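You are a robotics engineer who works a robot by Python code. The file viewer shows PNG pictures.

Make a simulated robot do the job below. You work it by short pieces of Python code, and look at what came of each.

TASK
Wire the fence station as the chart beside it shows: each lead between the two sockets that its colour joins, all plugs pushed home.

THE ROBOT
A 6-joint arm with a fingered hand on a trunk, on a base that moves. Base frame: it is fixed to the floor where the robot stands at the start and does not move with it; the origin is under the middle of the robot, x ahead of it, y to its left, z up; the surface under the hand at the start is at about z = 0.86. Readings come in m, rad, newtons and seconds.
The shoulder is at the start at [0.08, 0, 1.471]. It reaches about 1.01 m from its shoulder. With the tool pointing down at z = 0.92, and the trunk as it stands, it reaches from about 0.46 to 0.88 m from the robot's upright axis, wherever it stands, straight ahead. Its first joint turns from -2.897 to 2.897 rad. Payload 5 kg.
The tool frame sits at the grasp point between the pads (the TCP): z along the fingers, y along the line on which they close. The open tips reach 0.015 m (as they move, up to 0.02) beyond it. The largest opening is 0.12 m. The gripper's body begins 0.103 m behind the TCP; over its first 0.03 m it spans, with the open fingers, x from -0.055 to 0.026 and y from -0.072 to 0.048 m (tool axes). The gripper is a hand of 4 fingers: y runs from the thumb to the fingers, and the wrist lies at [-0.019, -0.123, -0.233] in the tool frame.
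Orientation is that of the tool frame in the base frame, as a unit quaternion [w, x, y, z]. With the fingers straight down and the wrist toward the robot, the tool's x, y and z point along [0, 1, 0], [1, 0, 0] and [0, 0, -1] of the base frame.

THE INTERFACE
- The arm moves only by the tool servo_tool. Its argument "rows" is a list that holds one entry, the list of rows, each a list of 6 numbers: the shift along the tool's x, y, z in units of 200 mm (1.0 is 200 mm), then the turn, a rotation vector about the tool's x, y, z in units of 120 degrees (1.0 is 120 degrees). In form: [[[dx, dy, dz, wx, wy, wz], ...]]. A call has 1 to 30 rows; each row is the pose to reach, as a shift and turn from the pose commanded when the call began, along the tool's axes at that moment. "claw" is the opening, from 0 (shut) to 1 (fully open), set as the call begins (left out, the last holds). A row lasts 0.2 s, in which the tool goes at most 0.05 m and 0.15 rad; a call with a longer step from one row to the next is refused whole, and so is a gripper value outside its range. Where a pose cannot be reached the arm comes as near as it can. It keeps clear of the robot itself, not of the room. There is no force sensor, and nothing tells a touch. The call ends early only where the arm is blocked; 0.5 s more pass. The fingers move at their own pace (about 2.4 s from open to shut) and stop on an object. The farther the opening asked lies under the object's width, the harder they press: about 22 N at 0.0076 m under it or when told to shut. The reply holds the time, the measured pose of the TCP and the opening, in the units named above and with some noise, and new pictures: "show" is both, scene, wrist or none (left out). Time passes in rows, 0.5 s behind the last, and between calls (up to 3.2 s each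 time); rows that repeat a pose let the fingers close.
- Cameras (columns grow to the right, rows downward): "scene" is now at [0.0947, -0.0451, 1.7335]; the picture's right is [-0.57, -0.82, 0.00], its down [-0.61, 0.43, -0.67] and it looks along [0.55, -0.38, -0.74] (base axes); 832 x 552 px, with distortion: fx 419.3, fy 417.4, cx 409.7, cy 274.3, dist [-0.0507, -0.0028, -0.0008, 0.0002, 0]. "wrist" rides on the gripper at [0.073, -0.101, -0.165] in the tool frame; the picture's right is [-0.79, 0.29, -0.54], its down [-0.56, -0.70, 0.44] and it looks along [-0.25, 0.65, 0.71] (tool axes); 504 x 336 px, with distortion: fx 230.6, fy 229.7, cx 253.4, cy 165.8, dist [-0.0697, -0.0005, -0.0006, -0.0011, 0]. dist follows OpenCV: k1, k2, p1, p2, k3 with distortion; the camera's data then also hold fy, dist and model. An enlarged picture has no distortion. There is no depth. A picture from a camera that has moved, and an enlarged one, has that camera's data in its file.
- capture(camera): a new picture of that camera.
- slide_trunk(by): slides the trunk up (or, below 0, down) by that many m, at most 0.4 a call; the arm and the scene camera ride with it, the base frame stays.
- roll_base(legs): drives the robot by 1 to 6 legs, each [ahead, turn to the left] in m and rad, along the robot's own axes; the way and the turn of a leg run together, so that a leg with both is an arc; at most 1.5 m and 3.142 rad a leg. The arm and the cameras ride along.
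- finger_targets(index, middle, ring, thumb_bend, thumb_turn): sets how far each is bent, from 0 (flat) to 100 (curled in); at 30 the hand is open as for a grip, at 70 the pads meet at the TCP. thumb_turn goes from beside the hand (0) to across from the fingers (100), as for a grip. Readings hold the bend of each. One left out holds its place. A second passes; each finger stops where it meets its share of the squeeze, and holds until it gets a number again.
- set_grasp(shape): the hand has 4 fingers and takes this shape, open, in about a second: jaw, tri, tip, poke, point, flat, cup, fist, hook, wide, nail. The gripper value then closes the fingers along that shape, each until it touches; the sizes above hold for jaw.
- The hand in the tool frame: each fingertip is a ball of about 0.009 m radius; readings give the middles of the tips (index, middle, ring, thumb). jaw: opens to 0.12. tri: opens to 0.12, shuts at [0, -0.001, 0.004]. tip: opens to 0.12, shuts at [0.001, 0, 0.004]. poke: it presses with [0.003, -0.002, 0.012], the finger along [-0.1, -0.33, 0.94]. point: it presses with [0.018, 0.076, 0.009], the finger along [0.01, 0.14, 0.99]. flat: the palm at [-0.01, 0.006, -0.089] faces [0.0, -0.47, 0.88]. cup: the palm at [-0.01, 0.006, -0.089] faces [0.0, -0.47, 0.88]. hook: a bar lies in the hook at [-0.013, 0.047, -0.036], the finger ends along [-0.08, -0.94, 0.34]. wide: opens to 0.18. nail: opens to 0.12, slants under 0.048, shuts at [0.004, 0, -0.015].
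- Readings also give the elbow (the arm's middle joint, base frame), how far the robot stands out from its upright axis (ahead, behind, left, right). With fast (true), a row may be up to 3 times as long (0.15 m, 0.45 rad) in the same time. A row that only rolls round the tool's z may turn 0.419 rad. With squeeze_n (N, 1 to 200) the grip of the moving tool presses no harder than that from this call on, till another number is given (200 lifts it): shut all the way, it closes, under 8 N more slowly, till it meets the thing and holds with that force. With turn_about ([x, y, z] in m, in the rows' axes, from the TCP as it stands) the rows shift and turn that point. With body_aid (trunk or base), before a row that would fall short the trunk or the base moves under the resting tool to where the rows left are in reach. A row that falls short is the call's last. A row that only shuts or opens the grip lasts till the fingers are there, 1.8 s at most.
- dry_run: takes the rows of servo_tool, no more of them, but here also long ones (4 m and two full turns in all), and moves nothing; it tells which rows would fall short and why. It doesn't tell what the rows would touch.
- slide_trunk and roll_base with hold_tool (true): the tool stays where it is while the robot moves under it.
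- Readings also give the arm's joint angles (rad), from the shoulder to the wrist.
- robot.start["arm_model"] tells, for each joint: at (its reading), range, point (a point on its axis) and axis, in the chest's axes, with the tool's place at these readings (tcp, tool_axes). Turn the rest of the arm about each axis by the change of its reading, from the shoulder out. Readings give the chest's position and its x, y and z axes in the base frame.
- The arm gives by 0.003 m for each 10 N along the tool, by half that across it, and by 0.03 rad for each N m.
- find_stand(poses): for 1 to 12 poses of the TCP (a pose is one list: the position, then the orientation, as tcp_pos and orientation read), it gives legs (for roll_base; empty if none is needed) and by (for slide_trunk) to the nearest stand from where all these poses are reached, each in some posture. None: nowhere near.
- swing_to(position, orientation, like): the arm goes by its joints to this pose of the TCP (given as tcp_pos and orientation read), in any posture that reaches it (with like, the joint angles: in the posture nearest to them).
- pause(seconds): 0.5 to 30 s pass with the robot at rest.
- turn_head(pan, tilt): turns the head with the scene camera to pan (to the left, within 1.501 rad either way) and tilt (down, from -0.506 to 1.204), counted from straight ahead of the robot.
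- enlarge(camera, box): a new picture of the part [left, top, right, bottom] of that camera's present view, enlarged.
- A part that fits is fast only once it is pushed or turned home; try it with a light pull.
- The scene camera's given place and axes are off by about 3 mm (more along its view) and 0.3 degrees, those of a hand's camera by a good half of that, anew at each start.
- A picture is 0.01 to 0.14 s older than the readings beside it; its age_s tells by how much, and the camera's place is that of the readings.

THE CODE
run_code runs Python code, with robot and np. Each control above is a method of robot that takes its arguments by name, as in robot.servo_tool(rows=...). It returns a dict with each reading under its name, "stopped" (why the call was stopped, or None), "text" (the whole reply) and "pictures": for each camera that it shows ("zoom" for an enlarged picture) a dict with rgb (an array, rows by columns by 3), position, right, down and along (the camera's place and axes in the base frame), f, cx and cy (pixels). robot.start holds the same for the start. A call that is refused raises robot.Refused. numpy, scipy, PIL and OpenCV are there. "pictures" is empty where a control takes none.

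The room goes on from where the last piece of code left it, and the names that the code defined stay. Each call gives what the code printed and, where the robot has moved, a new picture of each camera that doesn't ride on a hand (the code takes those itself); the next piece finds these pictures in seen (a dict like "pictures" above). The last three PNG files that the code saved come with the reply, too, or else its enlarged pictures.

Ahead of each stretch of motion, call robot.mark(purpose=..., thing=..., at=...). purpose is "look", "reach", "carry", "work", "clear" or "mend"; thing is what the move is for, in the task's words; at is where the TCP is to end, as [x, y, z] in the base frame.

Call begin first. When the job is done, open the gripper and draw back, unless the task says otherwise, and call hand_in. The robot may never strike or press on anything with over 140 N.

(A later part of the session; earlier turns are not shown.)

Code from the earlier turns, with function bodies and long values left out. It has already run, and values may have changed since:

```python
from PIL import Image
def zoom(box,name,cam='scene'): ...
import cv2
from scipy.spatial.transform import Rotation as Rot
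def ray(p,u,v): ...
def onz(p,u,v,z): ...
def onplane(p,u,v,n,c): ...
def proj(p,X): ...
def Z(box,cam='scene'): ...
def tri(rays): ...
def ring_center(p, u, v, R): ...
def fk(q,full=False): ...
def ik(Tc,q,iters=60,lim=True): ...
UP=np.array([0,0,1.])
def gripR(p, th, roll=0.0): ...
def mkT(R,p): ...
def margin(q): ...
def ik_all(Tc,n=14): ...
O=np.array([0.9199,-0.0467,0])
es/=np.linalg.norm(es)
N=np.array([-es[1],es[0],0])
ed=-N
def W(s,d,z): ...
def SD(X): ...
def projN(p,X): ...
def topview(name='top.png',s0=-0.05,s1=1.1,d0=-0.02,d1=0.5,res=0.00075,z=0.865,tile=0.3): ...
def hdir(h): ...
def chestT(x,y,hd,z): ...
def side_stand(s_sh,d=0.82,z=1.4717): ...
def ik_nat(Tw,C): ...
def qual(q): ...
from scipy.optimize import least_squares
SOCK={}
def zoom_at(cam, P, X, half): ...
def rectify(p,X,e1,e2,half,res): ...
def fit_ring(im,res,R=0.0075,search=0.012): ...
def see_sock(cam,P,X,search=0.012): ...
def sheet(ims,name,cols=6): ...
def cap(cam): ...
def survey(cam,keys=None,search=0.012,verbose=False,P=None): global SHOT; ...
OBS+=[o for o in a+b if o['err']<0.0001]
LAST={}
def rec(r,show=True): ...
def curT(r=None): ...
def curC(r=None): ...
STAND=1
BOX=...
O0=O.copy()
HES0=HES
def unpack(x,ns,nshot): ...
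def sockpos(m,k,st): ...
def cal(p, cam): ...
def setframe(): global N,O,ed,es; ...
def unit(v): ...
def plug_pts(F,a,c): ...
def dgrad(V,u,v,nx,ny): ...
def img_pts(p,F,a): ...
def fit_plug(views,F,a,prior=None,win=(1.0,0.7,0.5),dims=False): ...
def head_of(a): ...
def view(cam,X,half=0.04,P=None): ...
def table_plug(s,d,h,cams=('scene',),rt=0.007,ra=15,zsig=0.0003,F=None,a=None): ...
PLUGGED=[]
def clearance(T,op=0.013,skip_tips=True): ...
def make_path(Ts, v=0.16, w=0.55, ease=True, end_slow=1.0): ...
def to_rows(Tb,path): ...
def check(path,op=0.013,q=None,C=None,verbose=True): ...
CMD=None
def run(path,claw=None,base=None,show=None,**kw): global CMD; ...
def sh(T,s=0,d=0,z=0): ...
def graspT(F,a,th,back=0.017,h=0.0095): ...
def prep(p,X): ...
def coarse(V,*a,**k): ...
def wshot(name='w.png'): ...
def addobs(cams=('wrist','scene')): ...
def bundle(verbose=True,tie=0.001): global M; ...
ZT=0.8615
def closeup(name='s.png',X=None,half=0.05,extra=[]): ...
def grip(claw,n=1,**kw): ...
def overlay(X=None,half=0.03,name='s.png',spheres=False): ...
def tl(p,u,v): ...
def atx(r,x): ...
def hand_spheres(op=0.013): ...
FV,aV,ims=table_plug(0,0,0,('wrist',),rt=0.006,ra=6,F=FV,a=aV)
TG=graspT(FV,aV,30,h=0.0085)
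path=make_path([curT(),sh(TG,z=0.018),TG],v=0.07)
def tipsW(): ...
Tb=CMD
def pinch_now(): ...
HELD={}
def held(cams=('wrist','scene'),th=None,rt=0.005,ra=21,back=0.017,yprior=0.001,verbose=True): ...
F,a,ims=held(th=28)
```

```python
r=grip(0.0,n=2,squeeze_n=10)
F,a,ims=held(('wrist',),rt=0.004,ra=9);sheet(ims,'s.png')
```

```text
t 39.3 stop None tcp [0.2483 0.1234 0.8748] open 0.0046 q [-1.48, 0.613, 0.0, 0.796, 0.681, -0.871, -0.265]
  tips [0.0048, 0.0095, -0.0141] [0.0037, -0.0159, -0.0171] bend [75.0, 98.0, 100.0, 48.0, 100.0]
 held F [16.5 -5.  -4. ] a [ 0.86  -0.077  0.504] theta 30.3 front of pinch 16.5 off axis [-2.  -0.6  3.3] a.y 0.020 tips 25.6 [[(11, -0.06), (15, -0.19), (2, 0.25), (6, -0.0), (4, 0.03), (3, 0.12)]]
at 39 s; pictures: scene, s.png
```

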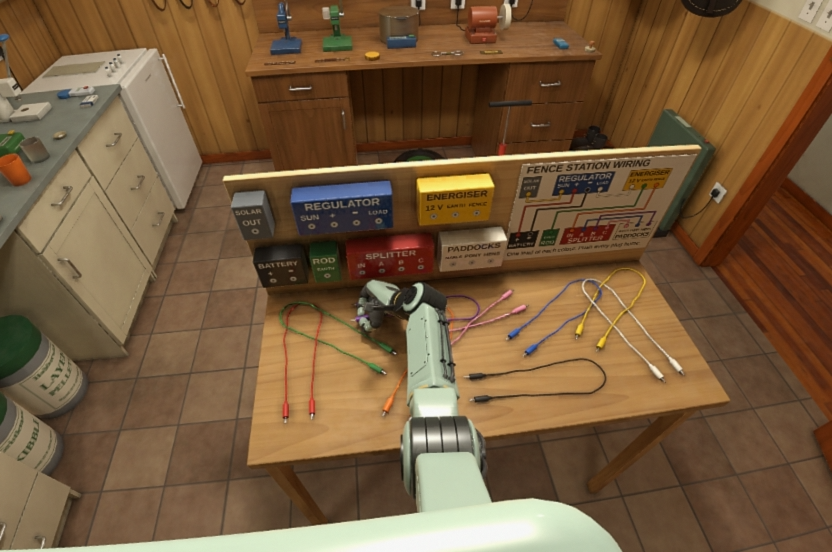

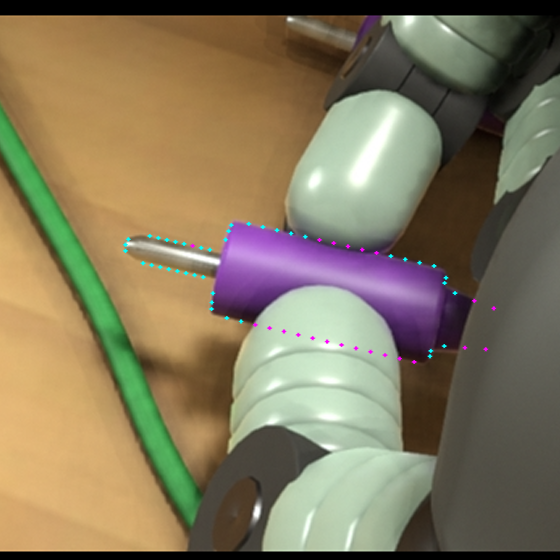

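```python
FIX={}
def goodobs(l): return [o for o in l if o['err']<0.00009 and abs(o['r']-0.0076)<0.0005 and o['ql']>0.5]
def shotfix(cam,keys=None,verbose=True,add=True,tsig=0.0004,rsig=0.001):
    l=goodobs(survey(cam,keys or [k for k in SOCK if k not in PLUGGED],search=0.006))
    if add and len(l)>=2: OBS.extend(l)
    def res(x):
        out=[]
        for o in l:
            xc=np.linalg.solve(o['R'],SOCK[o['k']]-o['pos'])-M[cam][3:]-x[3:]*1e-3;xc=xc-np.cross(M[cam][:3]+x[:3]*1e-3,xc)
            out+=list((xc[:2]-o['xy']*xc[2])/0.0001)
        return np.r_[out,x[:3]*1e-3/rsig,x[3:]*1e-3/tsig]
    s=least_squares(res,np.zeros(6),loss='soft_l1',f_scale=2);FIX[cam]=(LAST['time'],s.x*1e-3)
    if verbose: print(' fix',cam,[o['k'] for o in l],np.round(s.x,2),'rms %.2f'%(np.sqrt(np.mean(s.fun[:max(2*len(l),1)]**2))*0.1))
    return l
def cal(p,cam):
    p=dict(p);R=np.column_stack([p['right'],p['down'],p['along']]);R=Rot.from_matrix(R).as_matrix();m=M[cam].copy()
    if cam in FIX and FIX[cam][0]==LAST['time']: m+=FIX[cam][1]
    p['position']=np.array(p['position'])+R@m[3:];R=R@Rot.from_rotvec(m[:3]).as_matrix()
    p['right'],p['down'],p['along']=R.T;return p
shotfix('scene');shotfix('wrist');bundle();shotfix('scene',add=False);shotfix('wrist',add=False)
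F,a,ims=held(rt=0.003,ra=6,yprior=0.003);sheet(ims,'s.png')
```

```text
fix scene ['OUT', 'SUN', 'R+', 'R-', 'LOAD', 'B+', 'B-', 'ROD', 'IN', 'A', 'B', 'C', '12V', 'EARTH', 'FENCE', 'MARES', 'PONY', 'HENS'] [-0.12  0.03  0.25  0.06 -0.08  0.08] rms 0.05
 fix wrist ['B+', 'B-', 'ROD', 'IN', 'A', 'B', 'C'] [ 0.48  0.22  0.65  0.32 -0.68  0.64] rms 0.03
scene [2.1, 1.63, 2.95, 1.34, -0.01, 6.41] +- [0.92, 1.06, 1.07, 0.95, 1.07, 1.94]
wrist [-4.3, 0.3, 0.52, -0.07, -1.83, -4.74] +- [1.7, 0.85, 1.06, 0.71, 0.79, 1.85]
z [972.69, 1132.8] +- [1.07, 1.13]
stand [-2.83 -3.41  2.21] [1.69 0.76 1.44] rms mm 0.069 shots mrad 0.94
 fix scene ['OUT', 'SUN', 'R+', 'R-', 'LOAD', 'B+', 'B-', 'ROD', 'IN', 'A', 'B', 'C', '12V', 'EARTH', 'FENCE', 'MARES', 'PONY', 'HENS'] [ 0.07 -0.01  0.1   0.09  0.12  0.04] rms 0.05
 fix wrist ['B+', 'B-', 'ROD', 'IN', 'A', 'B'] [-0.01  0.7   0.68  0.02 -0.13  0.15] rms 0.03
 first view only: F [16.3 -6.  -7. ] a [ 0.859 -0.082  0.505]
 held F [16.4 -5.8 -6.9] a [ 0.862 -0.077  0.502] theta 30.2 front of pinch 15.0 off axis [-0.8 -1.4  1.2] a.y 0.020 tips 25.6 [[(10, -0.12), (14, -0.17), (2, 0.19), (6, -0.03), (4, 0.09), (3, 0.05)], [(10, -0.08), (8, -0.16), (1, 0.3), (6, 0.11), (2, -0.14), (1, -0.09)]]
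at 39 s; pictures: s.png
```

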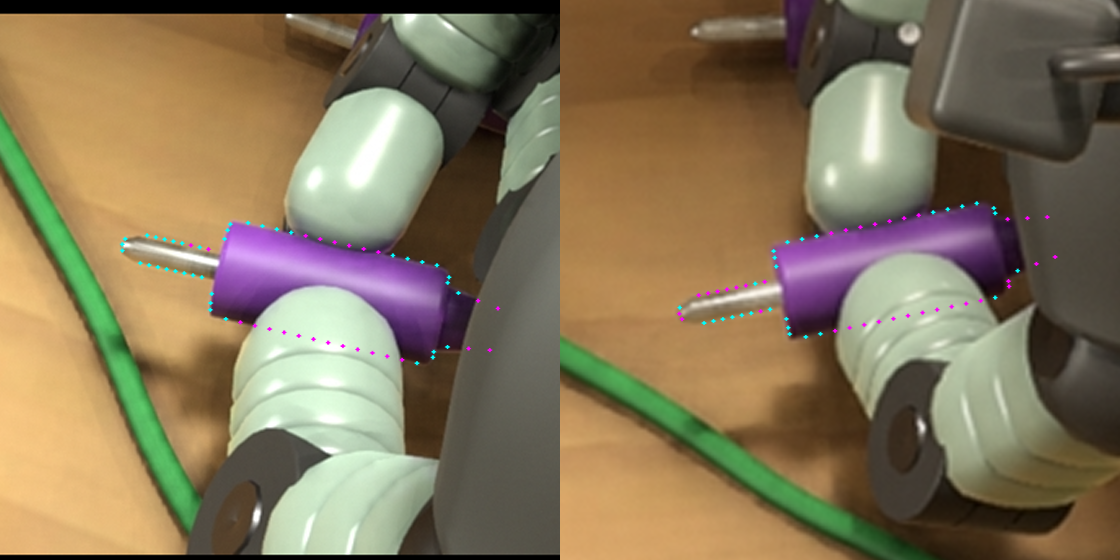

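```python
def bundle(verbose=True,tie=0.001):
    global M
    ns=STAND+1;shots=sorted({o['shot'] for o in OBS});si={s:i for i,s in enumerate(shots)};n0=22+3*ns
    isw=np.array([o['cam']=='wrist' for o in OBS]);Ri=np.array([np.linalg.inv(o['R']) for o in OBS]);pos=np.array([o['pos'] for o in OBS]);xy=np.array([o['xy'] for o in OBS])
    bi=np.array([BOX[o['k']] for o in OBS]);st=np.array([o['stand'] for o in OBS]);sx=np.array([si[o['shot']] for o in OBS])
    up=lambda x:dict(scene=x[0:6],wrist=x[6:12],box=x[12:19],sp=x[19],z=x[20:22],st=x[22:n0].reshape(ns,3),sh=x[n0:].reshape(-1,6))
    x=np.r_[np.zeros(12),[.048,.168,.433,.048,.178,.263,.488],.048,.972,1.132,np.zeros(3*ns+6*len(shots))]
    def res(x):
        m=up(x);a=HES0+m['st'][st,2];e=np.c_[np.cos(a),np.sin(a),0*a];n=np.c_[-np.sin(a),np.cos(a),0*a]
        X=O0+0.3*np.array([np.cos(HES0),np.sin(HES0),0])+np.c_[m['st'][st,:2],0*a]+(m['box'][bi[:,0]]+bi[:,1]*m['sp']-0.3)[:,None]*e-0.05*n+m['z'][bi[:,2]][:,None]*UP
        cp=np.where(isw[:,None],m['wrist'],m['scene'])+m['sh'][sx]
        xc=np.einsum('nij,nj->ni',Ri,X-pos)-cp[:,3:];xc=xc-np.cross(cp[:,:3],xc)
        return np.r_[((xc[:,:2]-xy*xc[:,2:])/0.00008).ravel(),m['scene']/[.004,.004,.004,.003,.003,.004],m['wrist']/[.0025,.0025,.0025,.0017,.0017,.0025],
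            (m['box'][0]-0.048)/1e-4,(m['sp']-0.048)/2e-5,(m['sh']/[.0008,.0008,.0008,.0005,.0005,.0005]).ravel(),(np.diff(m['st'],axis=0)/tie).ravel()]
    no=2*len(OBS)
    for it in range(5):
        r0=res(x);J=np.array([(res(x+1e-6*e)-r0)/1e-6 for e in np.eye(len(x))]).T if it<3 else J
        w=np.ones(len(r0))
        if it>0: w[:no]=1/np.sqrt(1+(r0[:no]/2.5)**2)
        H=(J*w[:,None]).T@(J*w[:,None]);x=x-np.linalg.solve(H,(J*w[:,None]).T@(r0*w))
    M=up(x)
    if verbose:
        sd=up(np.sqrt(np.diag(np.linalg.inv(H))))
        for k in ('scene','wrist','z'):print(k,np.round(M[k]*1e3,2).tolist(),'+-',np.round(sd[k]*1e3,2).tolist())
        print('stand',np.round(M['st'][-1]*1e3,2),np.round(sd['st'][-1]*1e3,2),'rms mm %.3f'%(np.sqrt(np.mean(res(x)[:no]**2))*0.08),'shots',np.round(np.sqrt(np.mean(M['sh']**2,0))*1e3,2))
    for k in SOCK: SOCK[k]=sockpos(M,k,STAND)
    setframe();FIX.clear()
bundle();shotfix('scene',add=False);shotfix('wrist',add=False)
F,a,ims=held(rt=0.003,ra=6,yprior=0.003)
def poseFor(Fw,aw,roll=0.):
    # tool pose that puts the held plug's face at Fw with its axis along aw
    at=HELD['a'];th=np.degrees(np.arctan2(at[2],at[0]));Rn=gripR(aw,th,roll);an=np.array([np.cos(np.radians(th)),0,np.sin(np.radians(th))])
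    ax=np.cross(at,an);Rc=Rot.from_rotvec(unit(ax)*np.arcsin(np.linalg.norm(ax))).as_matrix() if np.linalg.norm(ax)>1e-9 else np.eye(3)
    R=Rn@Rc;return mkT(R,Fw-R@HELD['F'])
def seen_from(T,Xt,cpos,q=None):
    H=hand_spheres(0.008);Ti=np.linalg.inv(T);c=Ti[:3,:3]@cpos+Ti[:3,3];d=unit(c-Xt)
    H=np.vstack([H,(H[0]+H[2])/2,(H[2]+H[3])/2,(H[3]+H[4])/2,(H[1]+H[11])/2,(H[11]+H[12])/2,(H[12]+H[13])/2]);v=H[:,:3]-Xt;t=np.maximum(v@d,0)
    return (np.linalg.norm(v-t[:,None]*d,axis=1)-H[:,3]).min(),np.degrees(np.arccos(d@unit(np.array([.073,-.101,-.165])-Xt)))
cp=cap('scene')['position'];print(SD(cp))
for h in (60,45,30,15,0):
    row=[]
    for ro in (-30,0,30,60,90):
        T=poseFor(SOCK['B']-(0.024+h*0.0005)*N,hdir(h),ro);v=seen_from(T,HELD['F']+0.012*HELD['a'],cp);q=ik_nat(T,curC())
        row.append('ro%d vis %.3f ang %.0f ik %.2f |'%(ro,v[0],v[1],qual(q)))
    print(h,*row)
sheet(ims,'s.png')
```

```text
scene [2.0, -0.04, 1.4, 1.85, 0.04, 7.43] +- [0.84, 1.15, 1.24, 1.18, 1.11, 1.82]
wrist [-1.39, 0.43, -1.16, -1.03, -1.03, -3.41] +- [1.68, 1.08, 1.24, 0.86, 0.96, 1.77]
z [971.58, 1131.75] +- [1.2, 1.2]
stand [-1.76 -2.26  4.29] [1.63 0.9  1.61] rms mm 0.049 shots [0.23 0.24 0.3  0.19 0.32 0.24]
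 fix scene ['OUT', 'SUN', 'R+', 'R-', 'LOAD', 'B+', 'B-', 'ROD', 'IN', 'A', 'B', 'C', '12V', 'EARTH', 'FENCE', 'MARES', 'PONY', 'HENS'] [ 0.02 -0.    0.16  0.05  0.07  0.02] rms 0.06
 fix wrist ['B+', 'B-', 'ROD', 'IN', 'A', 'B', 'C'] [ 0.3   0.07  0.35  0.22 -0.37  0.43] rms 0.03
 first view only: F [16.2 -4.6 -4.5] a [ 0.854 -0.081  0.514]
 held F [16.3 -4.4 -4.6] a [ 0.85  -0.065  0.522] theta 31.6 front of pinch 16.1 off axis [-1.6 -0.2  2.6] a.y 0.033 tips 25.6 [[(10, -0.12), (11, -0.1), (2, 0.25), (6, -0.11), (4, 0.03), (2, 0.07)], [(9, -0.04), (6, -0.18), (1, 0.28), (6, 0.11), (4, -0.02), (1, 0.27)]]
[0.2914 0.7523 1.7335]
60 ro-30 vis 0.020 ang 22 ik 1.02 | ro0 vis 0.010 ang 8 ik 1.01 | ro30 vis 0.008 ang 36 ik 0.56 | ro60 vis 0.015 ang 65 ik -1.00 | ro90 vis 0.019 ang 94 ik -1.00 |
45 ro-30 vis 0.015 ang 28 ik 0.99 | ro0 vis -0.012 ang 13 ik 1.04 | ro30 vis 0.002 ang 34 ik 0.70 | ro60 vis 0.008 ang 61 ik -1.00 | ro90 vis 0.017 ang 88 ik -1.00 |
30 ro-30 vis -0.001 ang 37 ik 0.86 | ro0 vis -0.024 ang 21 ik 0.96 | ro30 vis -0.006 ang 32 ik 0.70 | ro60 vis -0.000 ang 55 ik -0.01 | ro90 vis 0.013 ang 81 ik -1.00 |
15 ro-30 vis -0.009 ang 47 ik 0.59 | ro0 vis -0.018 ang 29 ik 0.83 | ro30 vis -0.015 ang 31 ik 0.69 | ro60 vis -0.009 ang 49 ik 0.49 | ro90 vis 0.008 ang 72 ik -1.00 |
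0 ro-30 vis -0.007 ang 57 ik -1.00 | ro0 vis -0.018 ang 37 ik 0.63 | ro30 vis -0.031 ang 30 ik 0.66 | ro60 vis -0.007 ang 42 ik 0.68 | ro90 vis 0.002 ang 63 ik 0.08 |
at 39 s; pictures: s.png
```

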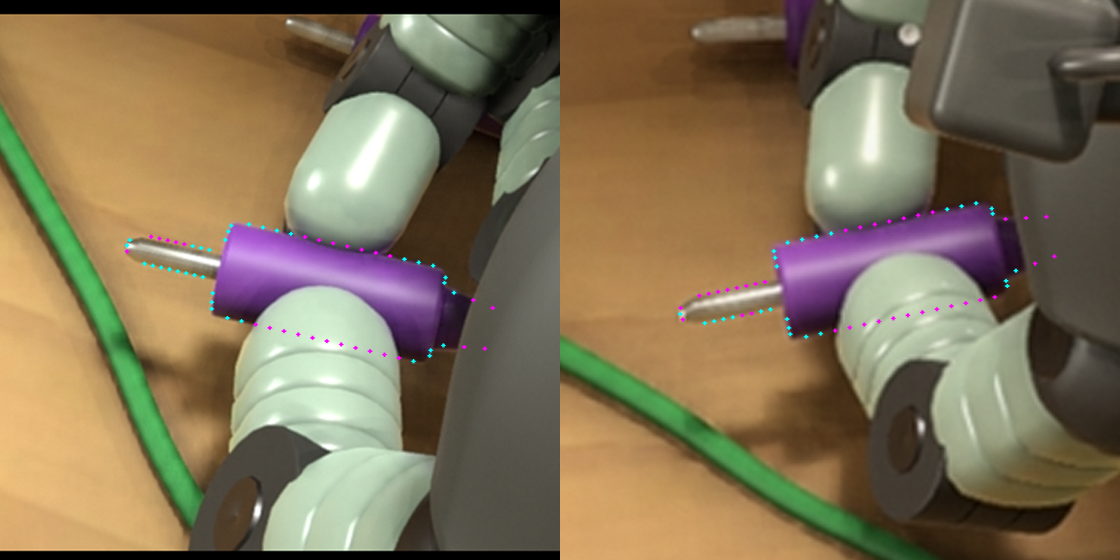

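```python
Tm=poseFor(SOCK['B']-0.07*N-0.04*es-0.02*UP,hdir(55),28)
path=make_path([curT(),sh(curT(),z=0.025,d=0.012,s=0.008),Tm]);ok,q=check(path,0.008)
if ok: r=run(path)
shotfix('scene');shotfix('wrist');bundle();shotfix('scene',add=False);shotfix('wrist',add=False)
F,a,ims=held(rt=0.003,ra=9,yprior=0.002);sheet(ims,'s.png')
```

```text
rows 12 ik err 0.0000 margin 0.71 elbow min 0.83 max step 0.14 q end [-1.43  0.63  1.06  0.24 -1.3   0.81] {'table': (0.0291, 7, 0), 'board': (0.063, 3, 0), 'box': (0.0177, 3, 0)}
t 42.2 stop None tcp [0.3272 0.1293 0.9377] open 0.0055 q [-1.433, 0.616, 0.0, 1.084, 0.243, -1.299, 0.803]
  off cmd (s,d,z mm) [ 0.2  0.4 -1.2] rot mrad [-5.   1.7 -7.3] tips [0.0064, 0.0095, -0.0155] [0.0031, -0.0159, -0.017] bend [75.0, 100.0, 100.0, 48.0, 100.0]
 fix scene ['OUT', 'SUN', 'R+', 'R-', 'LOAD', 'B+', 'B-', 'ROD', 'IN', 'A', 'B', '12V', 'EARTH', 'FENCE', 'PONY', 'HENS'] [0.05 0.01 0.08 0.07 0.13 0.03] rms 0.06
 fix wrist ['ROD', 'IN', 'A', 'B', 'C', 'MARES', 'PONY', 'HENS'] [-0.58  2.52  0.17  0.71  2.16  0.05] rms 0.04
scene [2.06, -0.64, 0.84, 2.54, -0.34, 9.91] +- [0.78, 1.06, 1.11, 0.95, 0.9, 1.17]
wrist [0.26, 0.78, -1.91, -0.43, -0.53, -0.98] +- [1.26, 0.82, 1.19, 0.65, 0.6, 1.11]
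z [970.01, 1130.18] +- [0.97, 0.98]
stand [ 0.08 -2.94  5.07] [0.8  0.74 1.44] rms mm 0.049 shots [0.31 0.37 0.31 0.25 0.41 0.23]
 fix scene ['OUT', 'SUN', 'R+', 'R-', 'LOAD', 'B+', 'B-', 'ROD', 'IN', 'A', 'B', '12V', 'EARTH', 'FENCE', 'PONY', 'HENS'] [-0.05  0.04 -0.04  0.09  0.03 -0.01] rms 0.06
 fix wrist ['ROD', 'IN', 'A', 'B', 'C', 'MARES', 'PONY', 'HENS'] [-0.22  0.91  0.27  0.09  0.58 -0.25] rms 0.03
 first view only: F [16.5 -5.2 -4.1] a [ 0.857 -0.121  0.502]
 held F [16.9 -5.7 -4.8] a [ 0.874 -0.139  0.466] theta 28.1 front of pinch 16.3 off axis [-2.1 -0.2  3.9] a.y 0.002 tips 25.7 [[(7, 0.13), (8, -0.07), (1, 0.3), (5, -0.03), (2, 0.25), (1, -0.29)], [(3, 0.22), (8, -0.01), (2, -0.24), (3, 0.14), (2, -0.19), (3, -0.28)]]
at 42 s; pictures: scene, s.png
```

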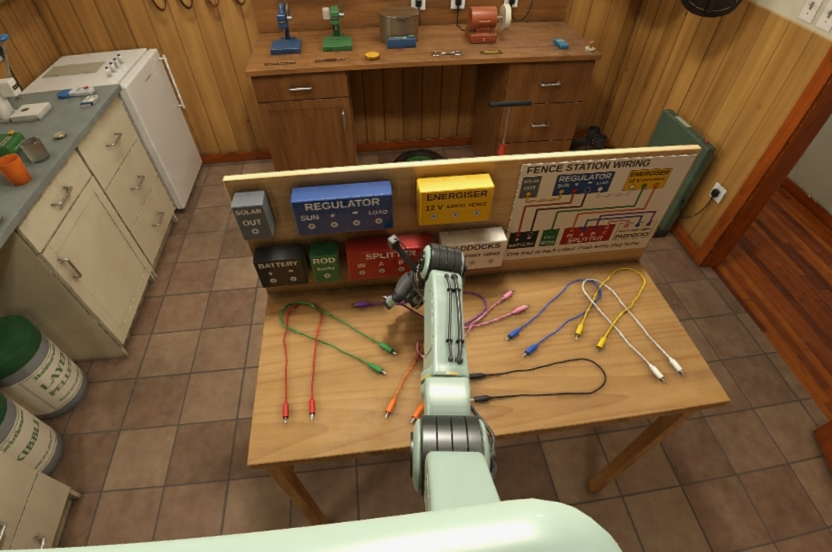

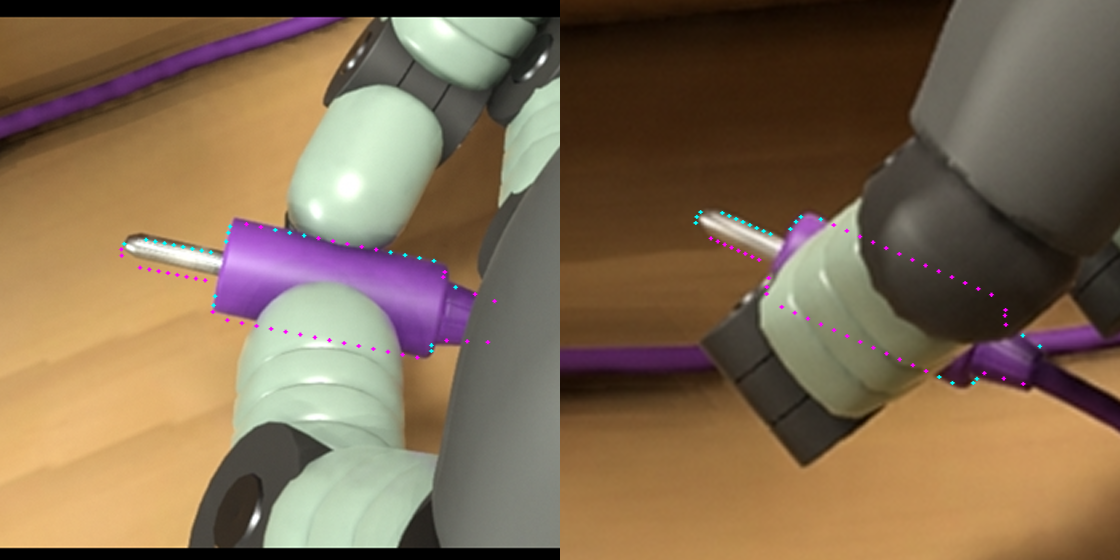

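```python
ZT=0.860
def facing(cam,F,a,half=0.03,res=0.00005,zh=0.028):
    P=cap(cam);z=cal(zoom_at(cam,P,F-0.008*a,zh),cam);v=unit(F-z['position']);n=unit(np.cross(a,v))
    im,g=rectify(z,F-0.008*a,a,n,half,res);return im.copy(),g,z,n
ims=[]
for cam in('wrist','scene'):
    im,g,z,n=facing(cam,F,a);c=(len(g)-1)/2;k=1/0.05
    im=im[int(c-220):int(c+220)].copy()
    for t in(-22,8,22): cv2.line(im,(int(c+t*k),0),(int(c+t*k),439),(0,255,255),1)
    for t in(-6.5,-2,2,6.5):
        for x in range(0,im.shape[1],12): cv2.line(im,(x,int(220+t*k)),(x+3,int(220+t*k)),(0,255,255),1)
    ims.append(im);print(z['f'],np.degrees(np.arccos(unit(F-z['position'])@a)),np.linalg.norm(F-z['position']))
sheet(ims,'s.png',1)
```

```text
1107.5 87.07331468957476 0.19585536892482425
2488.2 75.72664126189851 0.9958445514657406
at 42 s; pictures: s.png
```

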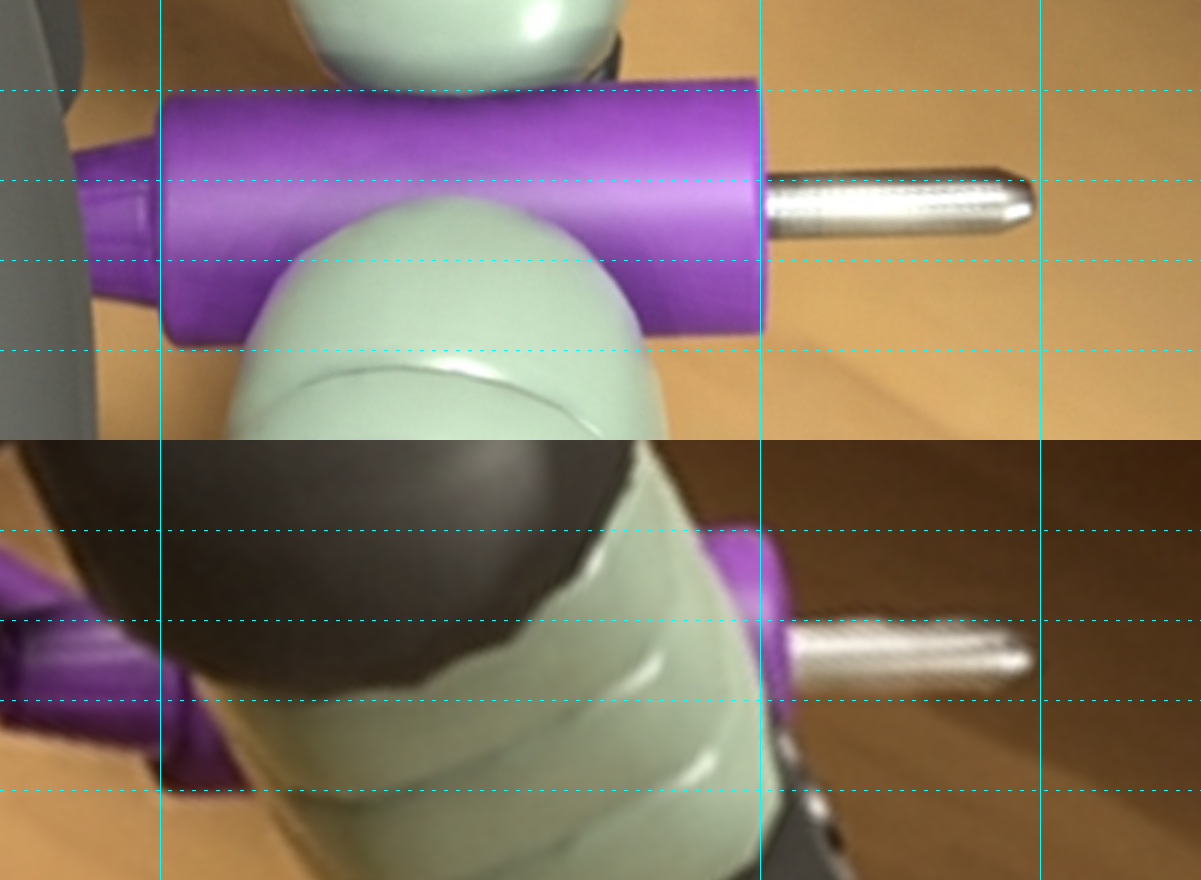

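```python
RB,RP,LP,LB=0.0063,0.00175,0.0136,0.030
def fit_plug(views,F,a,prior=None,win=(1.0,0.8,0.6,0.5),dims=False):
    for wv in win:
        meas=[]
        for V in views:
            u,v,nx,ny,L=img_pts(V['p'],F,a);k=np.linspace(-wv,wv,31)*V['mm']
            g=dgrad(V,u[:,None]+k*nx[:,None],v[:,None]+k*ny[:,None],nx[:,None],ny[:,None])
            i=g.argmax(1);gm=g.max(1);w=np.maximum(g-0.6*gm[:,None],0)*(np.abs(np.arange(31)-i[:,None])<=0.3/wv*15)+1e-9;off=(w*k).sum(1)/w.sum(1)
            ok=(gm>9)&(i>0)&(i<30)
            if 'mask' in V: ok&=V['mask'](u,v,L)
            meas.append((u+off*nx,v+off*ny,nx,ny,ok,L))
        b1=unit(np.cross(a,[.3,.5,.8]));b2=np.cross(a,b1);sg=np.array([.12,.25,.5,.12,.15,.2])
        def res(x):
            F2=F+x[:3]*1e-3;a2=unit(a+(x[3]*b1+x[4]*b2)*0.03);out=[]
            for V,(mu,mv,nx,ny,ok,L) in zip(views,meas):
                u,v,_,_,_=img_pts(V['p'],F2,a2);out+=list((((u-mu)*nx+(v-mv)*ny)/V['mm']/sg[L]*V.get('w',1))[ok])
            return np.r_[out,prior(F2,a2) if prior else [],x*0.02],len(out)
        r0,nd=res(np.zeros(5));J=np.array([(res(0.02*e)[0]-r0)/0.02 for e in np.eye(5)]).T;x=np.zeros(5)
        for c in(8,5,3,2,2,1.5,1.5):
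            r=r0+J@x;w=np.ones(len(r));w[:nd]=1/(1+(r[:nd]/(c*min(1,wv)))**2)
            x=x-np.linalg.solve(J.T@(J*w[:,None]),J.T@(w*r))
        F=F+x[:3]*1e-3;a=unit(a+(x[3]*b1+x[4]*b2)*0.03)
    ims=[];info=[]
    for V,(mu,mv,nx,ny,ok,L) in zip(views,meas):
        u,v,_,_,_=img_pts(V['p'],F,a);e=((mu-u)*nx+(mv-v)*ny)/V['mm'];inl=ok&(np.abs(e)<0.3)
        info.append(' '.join('%d:%.2f'%(inl[L==l].sum(),e[inl&(L==l)].mean() if inl[L==l].any() else 0) for l in range(6)))
        cu,cv_,_=projN(V['p'],F-0.008*a);sc=560/(70*V['mm']);A=np.array([[sc,0,280-sc*cu],[0,sc,280-sc*cv_]])
        im=cv2.warpAffine(V['p']['rgb'],A,(560,560),flags=cv2.INTER_CUBIC)
        for x,y,o in zip(u,v,inl): cv2.circle(im,(int((A[0,0]*x+A[0,2])*16),int((A[1,1]*y+A[1,2])*16)),20,(0,255,255) if o else (255,0,255),-1,cv2.LINE_AA,4)
        ims.append(im[80:480])
    return F,a,ims,info
F,a,ims=held(rt=0.002,ra=6,yprior=0.002);H2=dict(HELD)
for yp in(0.0005,0.01): held(('wrist',),rt=0.002,ra=3,yprior=yp)
HELD.update(H2);sheet(ims,'s.png')
```

```text
first view only: F [16.8 -4.9 -4.5] a [ 0.912 -0.193  0.363]
 held F [17.3 -5.1 -4.6] a [ 0.887 -0.141  0.439] theta 26.3 front of pinch 16.5 off axis [-2.1  0.4  4.4] a.y 0.001 tips 25.7 ['11:0.02 0:0.00 2:0.23 6:-0.01 4:0.09 0:0.00', '3:0.17 12:-0.13 4:0.21 4:0.15 2:0.10 2:-0.02']
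 held F [17.4 -5.4 -5.2] a [ 0.896 -0.154  0.417] theta 25.0 front of pinch 16.3 off axis [-1.9  0.3  4.3] a.y -0.013 tips 25.7 ['11:-0.01 1:-0.19 2:0.23 6:-0.01 3:-0.01 3:-0.12']
 held F [17.2 -5.1 -4.9] a [ 0.901 -0.161  0.404] theta 24.1 front of pinch 16.1 off axis [-2.1  0.7  4.9] a.y -0.020 tips 25.7 ['11:-0.00 1:-0.14 2:0.25 6:-0.01 3:0.00 3:-0.00']
at 42 s; pictures: s.png
```

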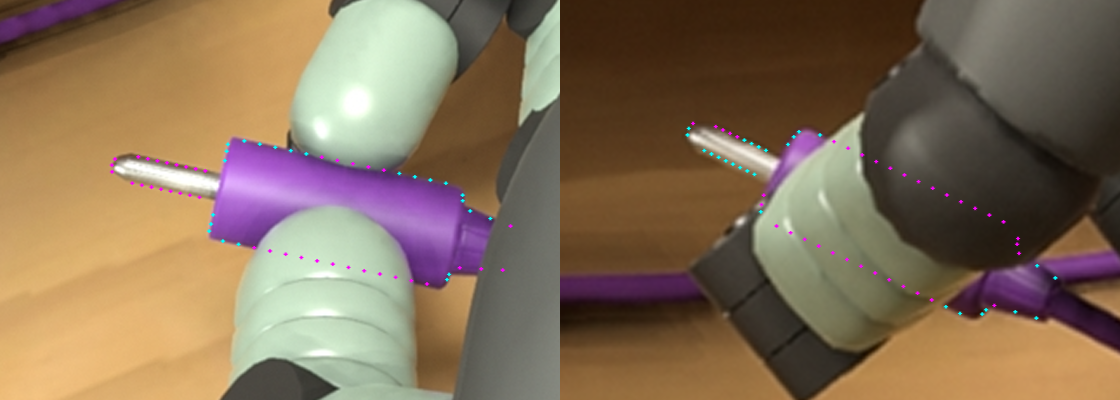

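```python
import inspect
_pp=plug_pts
def plug_pts(F,a,c):
    P,Nn,L=_pp(F,a,c);m=L==2
    t=-(P[m]-F)@a-LB;P[m]=(F-(LB+t)[:,None]*a)+Nn[m]*(0.00425-0.185*t)[:,None]
    return P,Nn,L
def fit_plug(views,F,a,prior=None,win=(1.0,0.7,0.5,0.35),dims=False):
    for wv in win:
        meas=[]
        for V in views:
            u,v,nx,ny,L=img_pts(V['p'],F,a);km=np.linspace(-1.6,1.6,65);k=km*V['mm']
            g=dgrad(V,u[:,None]+k*nx[:,None],v[:,None]+k*ny[:,None],nx[:,None],ny[:,None])
            pk=np.zeros_like(g,bool);pk[:,1:-1]=(g[:,1:-1]>=g[:,:-2])&(g[:,1:-1]>g[:,2:])&(g[:,1:-1]>8)
            sc=np.where(pk,np.minimum(g,45)*np.exp(-km**2/(2*(0.7*wv)**2)),0);i=sc.argmax(1);gm=g[np.arange(len(i)),i]
            w=np.maximum(np.minimum(g,gm[:,None])-0.7*gm[:,None],0)*(np.abs(np.arange(65)-i[:,None])<=4)+1e-12;off=(w*k).sum(1)/w.sum(1)
            ok=(sc.max(1)>0)&(np.abs(km[i])<1.5*wv)
            if 'mask' in V: ok&=V['mask'](u,v,L)
            meas.append((u+off*nx,v+off*ny,nx,ny,ok,L))
        b1=unit(np.cross(a,[.3,.5,.8]));b2=np.cross(a,b1);sg=np.array([.12,.25,.4,.12,.15,.2])
        def res(x):
            F2=F+x[:3]*1e-3;a2=unit(a+(x[3]*b1+x[4]*b2)*0.03);out=[]
            for V,(mu,mv,nx,ny,ok,L) in zip(views,meas):
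                u,v,_,_,_=img_pts(V['p'],F2,a2);out+=list((((u-mu)*nx+(v-mv)*ny)/V['mm']/sg[L]*V.get('w',1))[ok])
            return np.r_[out,prior(F2,a2) if prior else [],x*0.02],len(out)
        r0,nd=res(np.zeros(5));J=np.array([(res(0.02*e)[0]-r0)/0.02 for e in np.eye(5)]).T;x=np.zeros(5)
        for c in(8,5,3,2,2,1.5,1.5):
            r=r0+J@x;w=np.ones(len(r));w[:nd]=1/(1+(r[:nd]/(c*max(0.7,min(1,wv))))**2)
            x=x-np.linalg.solve(J.T@(J*w[:,None]),J.T@(w*r))
        F=F+x[:3]*1e-3;a=unit(a+(x[3]*b1+x[4]*b2)*0.03)
    ims=[];info=[]
    for V,(mu,mv,nx,ny,ok,L) in zip(views,meas):
        u,v,_,_,_=img_pts(V['p'],F,a);e=((mu-u)*nx+(mv-v)*ny)/V['mm'];inl=ok&(np.abs(e)<0.3)
        info.append(' '.join('%d:%.2f'%(inl[L==l].sum(),e[inl&(L==l)].mean() if inl[L==l].any() else 0) for l in range(6)))
        cu,cv_,_=projN(V['p'],F-0.008*a);sc=640/(66*V['mm']);A=np.array([[sc,0,320-sc*cu],[0,sc,240-sc*cv_]])
        im=cv2.warpAffine(V['p']['rgb'],A,(640,480),flags=cv2.INTER_CUBIC)
        for x,y,o in zip(u,v,inl): cv2.circle(im,(int((A[0,0]*x+A[0,2])*16),int((A[1,1]*y+A[1,2])*16)),20,(0,255,255) if o else (255,0,255),-1,cv2.LINE_AA,4)
        ims.append(im)
    return F,a,ims,info
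def thumbmask(V,T):
    R=T[:3,:3];tp=np.array(LAST['fingertips']);c=V['p']['position']
    th=tp[3];ix=tp[0];ip=th+[0,-.0257,-.0095];dip=ix+[0,.0165,-.0064];mc=np.array([.003,-.046,-.065]);pip=np.array([.008,.048,-.046])
    S=[(th+(ip-th)*t,.011) for t in(0,.33,.66)]+[(ip+(mc-ip)*t,.0135) for t in(0,.25,.5,.75,1)]+[(ix+(dip-ix)*t,.0085) for t in(0,.5,1)]+[(dip+(pip-dip)*t,.010) for t in(.33,.66,1)]
    S+=[(h[:3],h[3]) for h in hand_spheres()[4:]]
    X0=R@HELD.get('F',np.zeros(3))+T[:3,3];z0=projN(V['p'],X0)[2]
    def mask(u,v,L):
        ok=np.ones(len(u),bool)
        for s,rad in S:
            uu,vv,z=projN(V['p'],R@s+T[:3,3])
            if 0.03<z<z0+0.008 and not(z<0.12): ok&=np.hypot(u-uu,v-vv)>V['p']['f']*rad/z
        return ok
    return mask
def held(cams=('wrist','scene'),th=None,rt=0.004,ra=12,back=0.0165,yprior=0.001,keep=False):
    T=curT();R=T[:3,:3];c,y,w=pinch_now();cw=R@c+T[:3,3];yw=R@y
    if th is not None:
        at=np.array([np.cos(np.radians(th)),0,np.sin(np.radians(th))]);at=unit(at-y*(at@y));HELD.update(F=c+back*at+0.003*np.cross(at,y)*np.sign(at[0]),a=at)
    F0=F=R@HELD['F']+T[:3,3];a0=a=R@HELD['a']
    Vs=[v for v in(view(k,F-0.008*a,0.03) for k in cams) if v is not None]
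    for V in Vs: V['mask']=thumbmask(V,T)
    sc,F,a=coarse(Vs[0],F,a,yw,rt,ra)
    if keep: pr=lambda F,a:[((F-back*a-F0+back*a0)@yw)/0.0002,((a-a0)@yw)/0.012,((a-a0)@unit(F0-Vs[0]['p']['position']))/0.012]
    else: pr=lambda F,a:[((F-back*a-cw)@yw)/yprior,(a@yw)/0.04]
    F,a,ims,info=fit_plug(Vs[:1],F,a,pr)
    if len(Vs)>1:
        print(' first view only: tip',np.round(R.T@(F+LP*a-T[:3,3])*1e3,1),'a',np.round(R.T@a,3))
        F,a,ims,info=fit_plug(Vs,F,a,lambda F,a:np.array(pr(F,a))*0.5,win=(1.3,1.0,0.7,0.5,0.35))
    HELD.update(F=R.T@(F-T[:3,3]),a=R.T@a);at=HELD['a'];off=HELD['F']-c
    print(' held tip',np.round((HELD['F']+LP*at)*1e3,1),'a',np.round(at,3),'theta %.1f'%np.degrees(np.arctan2(at[2],at[0])),'front %.1f'%(off@at*1e3),'off axis',np.round((off-at*(off@at))*1e3,1),'a.y %.3f'%(at@y),'tips %.1f'%(w*1e3),info)
    return F,a,ims
F,a,ims=held(rt=0.002,ra=6);sheet(ims,'s.png')
```

```text
first view only: tip [29.5 -7.3  0.6] a [ 0.896 -0.149  0.417]
 held tip [29.3 -6.8  1.3] a [ 0.887 -0.133  0.443] theta 26.5 front 16.5 off axis [-2.1  0.4  4.3] a.y 0.008 tips 25.7 ['12:0.03 16:0.03 2:-0.03 6:0.04 4:0.06 3:-0.07', '1:-0.02 8:-0.12 5:-0.02 0:0.00 2:0.01 2:0.14']
at 42 s; pictures: s.png
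```

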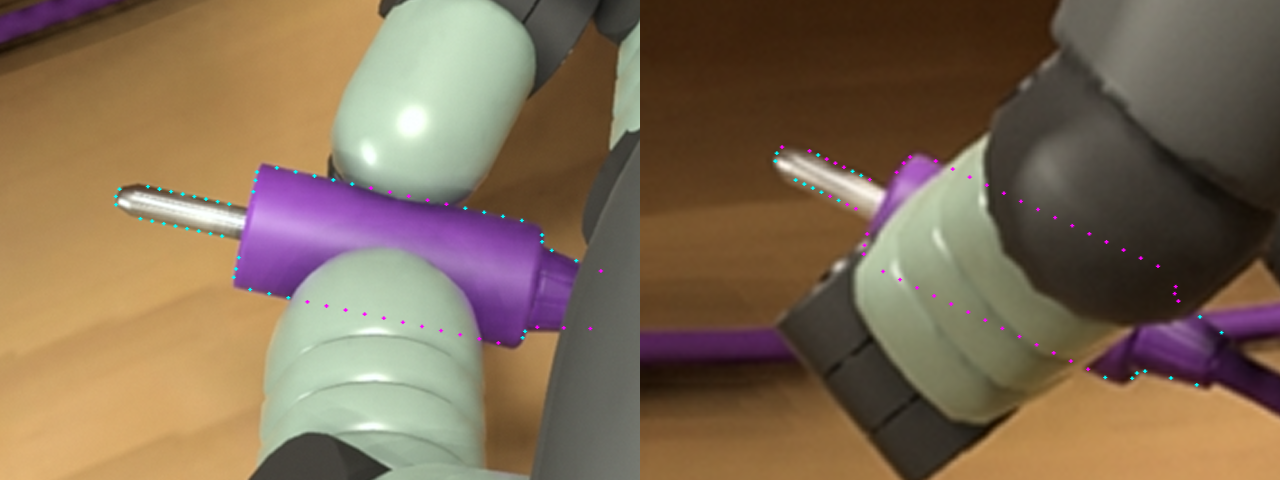

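```python
def frontview(name='f.png',s0=-0.01,s1=0.65,z0=0.90,z1=1.25,res=0.0005,d=0.05,S=None):
    ss=np.arange(s0,s1,res);zz=np.arange(z1,z0,-res);G=O+ss[None,:,None]*es+d*ed+zz[:,None,None]*UP
    P=cap('scene');u,v,_=projN(cal(P,'scene'),G);out=cv2.remap(P['rgb'],u.astype(np.float32),v.astype(np.float32),cv2.INTER_CUBIC);n=int(0.34/res)
    for j in range(0,len(ss),n):
        uu,vv=u[:,j:j+n],v[:,j:j+n];zp=cal(Z([max(uu.min()-4,0),max(vv.min()-4,0),min(uu.max()+4,831),min(vv.max()+4,551)]),'scene');a_,b_,_=projN(zp,G[:,j:j+n])
        out[:,j:j+n]=cv2.remap(zp['rgb'],a_.astype(np.float32),b_.astype(np.float32),cv2.INTER_CUBIC)
    out=out.copy()
    for s in np.arange(0,s1,0.05): x=int((s-s0)/res);cv2.line(out,(x,0),(x,10),(0,255,255),1);cv2.putText(out,'%.2f'%s,(x-15,24),0,0.45,(0,255,255),1)
    for z in np.arange(np.ceil(z0*20)/20,z1,0.05): y=int((z1-z)/res);cv2.line(out,(0,y),(10,y),(0,255,255),1);cv2.putText(out,'%.2f'%z,(12,y+4),0,0.45,(0,255,255),1)
    Image.fromarray(out).save(name)
T=curT();cw=cal(cap('wrist'),'wrist');zs=cal(zoom_at('scene',cap('scene'),cw['position'],0.05),'scene');im=zs['rgb'].copy()
for ax,col in(('right',(255,0,0)),('down',(0,255,0)),('along',(0,0,255))):
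    p0=projN(zs,cw['position']);p1=projN(zs,cw['position']+0.02*cw[ax]);cv2.line(im,(int(p0[0]),int(p0[1])),(int(p1[0]),int(p1[1])),col,2)
frontview();Image.fromarray(im).save('z.png');print({k:np.round(SD(v),4).tolist() for k,v in SOCK.items()})
```

```text
{'OUT': [0.048, 0.05, 1.1302], 'SUN': [0.1679, 0.05, 1.1302], 'R+': [0.2159, 0.05, 1.1302], 'R-': [0.2639, 0.05, 1.1302], 'LOAD': [0.3119, 0.05, 1.1302], 'B+': [0.0479, 0.05, 0.97], 'B-': [0.0959, 0.05, 0.97], 'ROD': [0.1779, 0.05, 0.97], 'IN': [0.2629, 0.05, 0.97], 'A': [0.3109, 0.05, 0.97], 'B': [0.3589, 0.05, 0.97], 'C': [0.4069, 0.05, 0.97], '12V': [0.4327, 0.05, 1.1302], 'EARTH': [0.4807, 0.05, 1.1302], 'FENCE': [0.5287, 0.05, 1.1302], 'MARES': [0.4878, 0.05, 0.97], 'PONY': [0.5358, 0.05, 0.97], 'HENS': [0.5838, 0.05, 0.97]}
at 42 s; pictures: f.png, z.png
```

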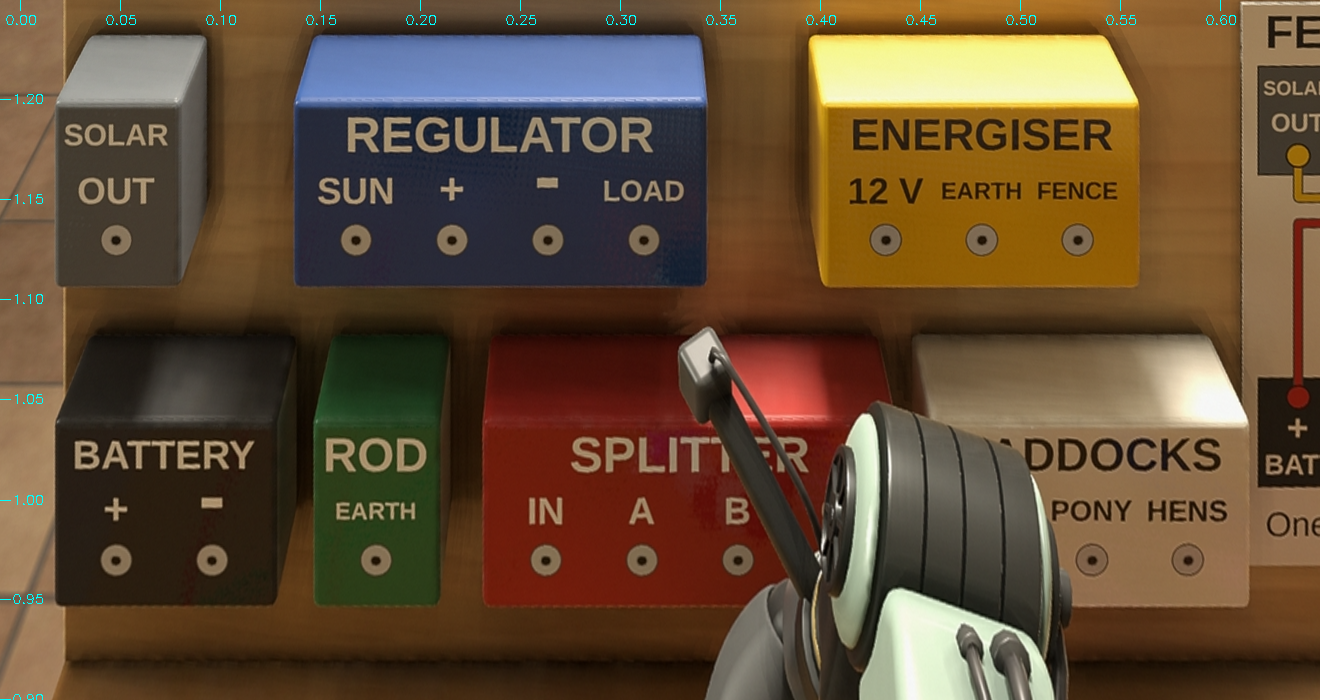

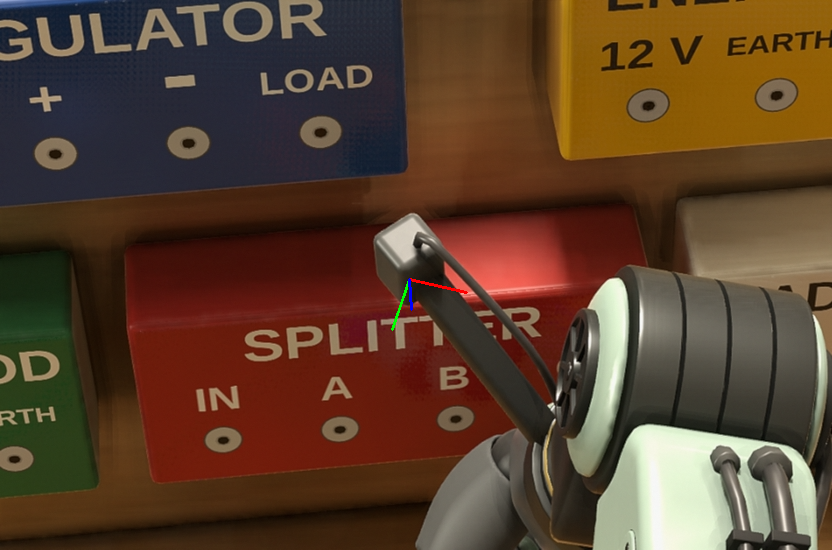

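```python
BOXS=[(.017,.079,1),(.137,.343,1),(.402,.560,1),(.017,.127,0),(.147,.209,0),(.232,.438,0),(.457,.615,0)]
_hs=hand_spheres
def hand_spheres(op=0.013):
    H=_hs(op);H[18]=[.077,-.111,-.176,.015];H[19]=[.045,-.105,-.18,.008];return H
def clearance(T,op=0.013,skip_tips=True):
    H=hand_spheres(op);P=H[:,:3]@T[:3,:3].T+T[:3,3];Q=np.c_[(P-O)@es,(P-O)@ed,P[:,2]];r=H[:,3]
    def bd(lo,hi): return np.linalg.norm(np.maximum(np.maximum(np.array(lo)-Q,Q-np.array(hi)),0),axis=1)-r
    out={'table':bd([0,0,.8],[1.06,.45,ZT]),'board':bd([0,-.02,.8],[1.06,0.004,1.24])}
    out['box']=np.min([bd([a,0,(.947,1.106)[w]],[b,.05,(1.038,1.198)[w]]) for a,b,w in BOXS],0)
    if PLUGGED:
        out['plug']=np.min([bd(SD(SOCK[k]),SD(SOCK[k])+[0,.034,0])-RB for k in PLUGGED],0)
    if skip_tips: out['table'][:2]=1
    return {k:(round(float(v.min()),4),int(v.argmin())) for k,v in out.items()}
def rollscan(k,rolls=(-40,-30,-20,-10,0,10,20,30,40)):
    for ro in rolls:
        T=poseFor(SOCK[k],N,ro);c=clearance(T,0.022);print(ro,'cam',np.round(SD(T[:3,:3]@[.077,-.111,-.176]+T[:3,3]),3),{x:c[x] for x in c if x in('box','plug')},'ik %.2f'%qual(ik_nat(T,curC())))
rollscan('B',(28,31,34,37))
def tip_err(k):
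    T=curT();tip=T[:3,:3]@(HELD['F']+LP*HELD['a'])+T[:3,3];a=T[:3,:3]@HELD['a'];e=SD(tip)-SD(SOCK[k])
    print(' tip - socket (s,d,z) mm',np.round(e*1e3,2),'axis: right %.1f up %.1f deg'%(np.degrees(a@es),np.degrees(a[2])));return e
RO=33
T1=poseFor(SOCK['B']-(LP+0.025)*N,N,RO);T2=poseFor(SOCK['B']-(LP+0.007)*N,N,RO)
path=make_path([curT(),T1,T2],end_slow=1.5);ok,q=check(path,0.008)
if ok: r=run(path)
l=shotfix('wrist');F,a,ims=held(('wrist',),rt=0.002,ra=6,keep=True);tip_err('B')
wshot();closeup('s.png',X=SOCK['B']-0.015*N,half=0.03,extra=ims+[o['im'] for o in l[:0]])
```

```text
28 cam [0.348 0.059 1.18 ] {'box': (-0.0049, 18)} ik 0.49
31 cam [0.359 0.059 1.18 ] {'box': (0.0032, 18)} ik 0.49
34 cam [0.37  0.059 1.18 ] {'box': (0.0044, 11)} ik 0.49
37 cam [0.381 0.059 1.179] {'box': (0.0044, 11)} ik 0.48
rows 14 ik err 0.0001 margin 0.53 elbow min 0.95 max step 0.12 q end [-1.55  0.74  0.95 -0.15 -1.41  1.92] {'table': (0.0724, 2, 0), 'board': (0.0604, 18, 13), 'box': (0.0225, 18, 13)}
t 45.3 stop None tcp [0.3552 0.0842 0.959 ] open 0.0047 q [-1.546, 0.745, 0.0, 0.953, -0.141, -1.421, 1.916]
  off cmd (s,d,z mm) [ 0.1 -0.3  0.7] rot mrad [ 3.2 -5.3  1.8] tips [0.0052, 0.0109, -0.0141] [0.0026, -0.0153, -0.0156] bend [75.0, 100.0, 100.0, 48.0, 100.0]
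 fix wrist ['IN'] [ 1.32  0.03  0.31 -0.1  -1.31  0.53] rms 0.03
 held tip [28.7 -6.6  2.9] a [ 0.896 -0.124  0.426] theta 25.4 front 16.8 off axis [-2.4 -0.6  4.8] a.y -0.011 tips 26.4 ['13:-0.05 16:-0.08 2:0.15 6:0.08 4:0.09 2:-0.12']
 tip - socket (s,d,z) mm [-0.6   6.51 -0.92] axis: right 0.9 up 0.4 deg
at 45 s; pictures: scene, w.png, s.png
```

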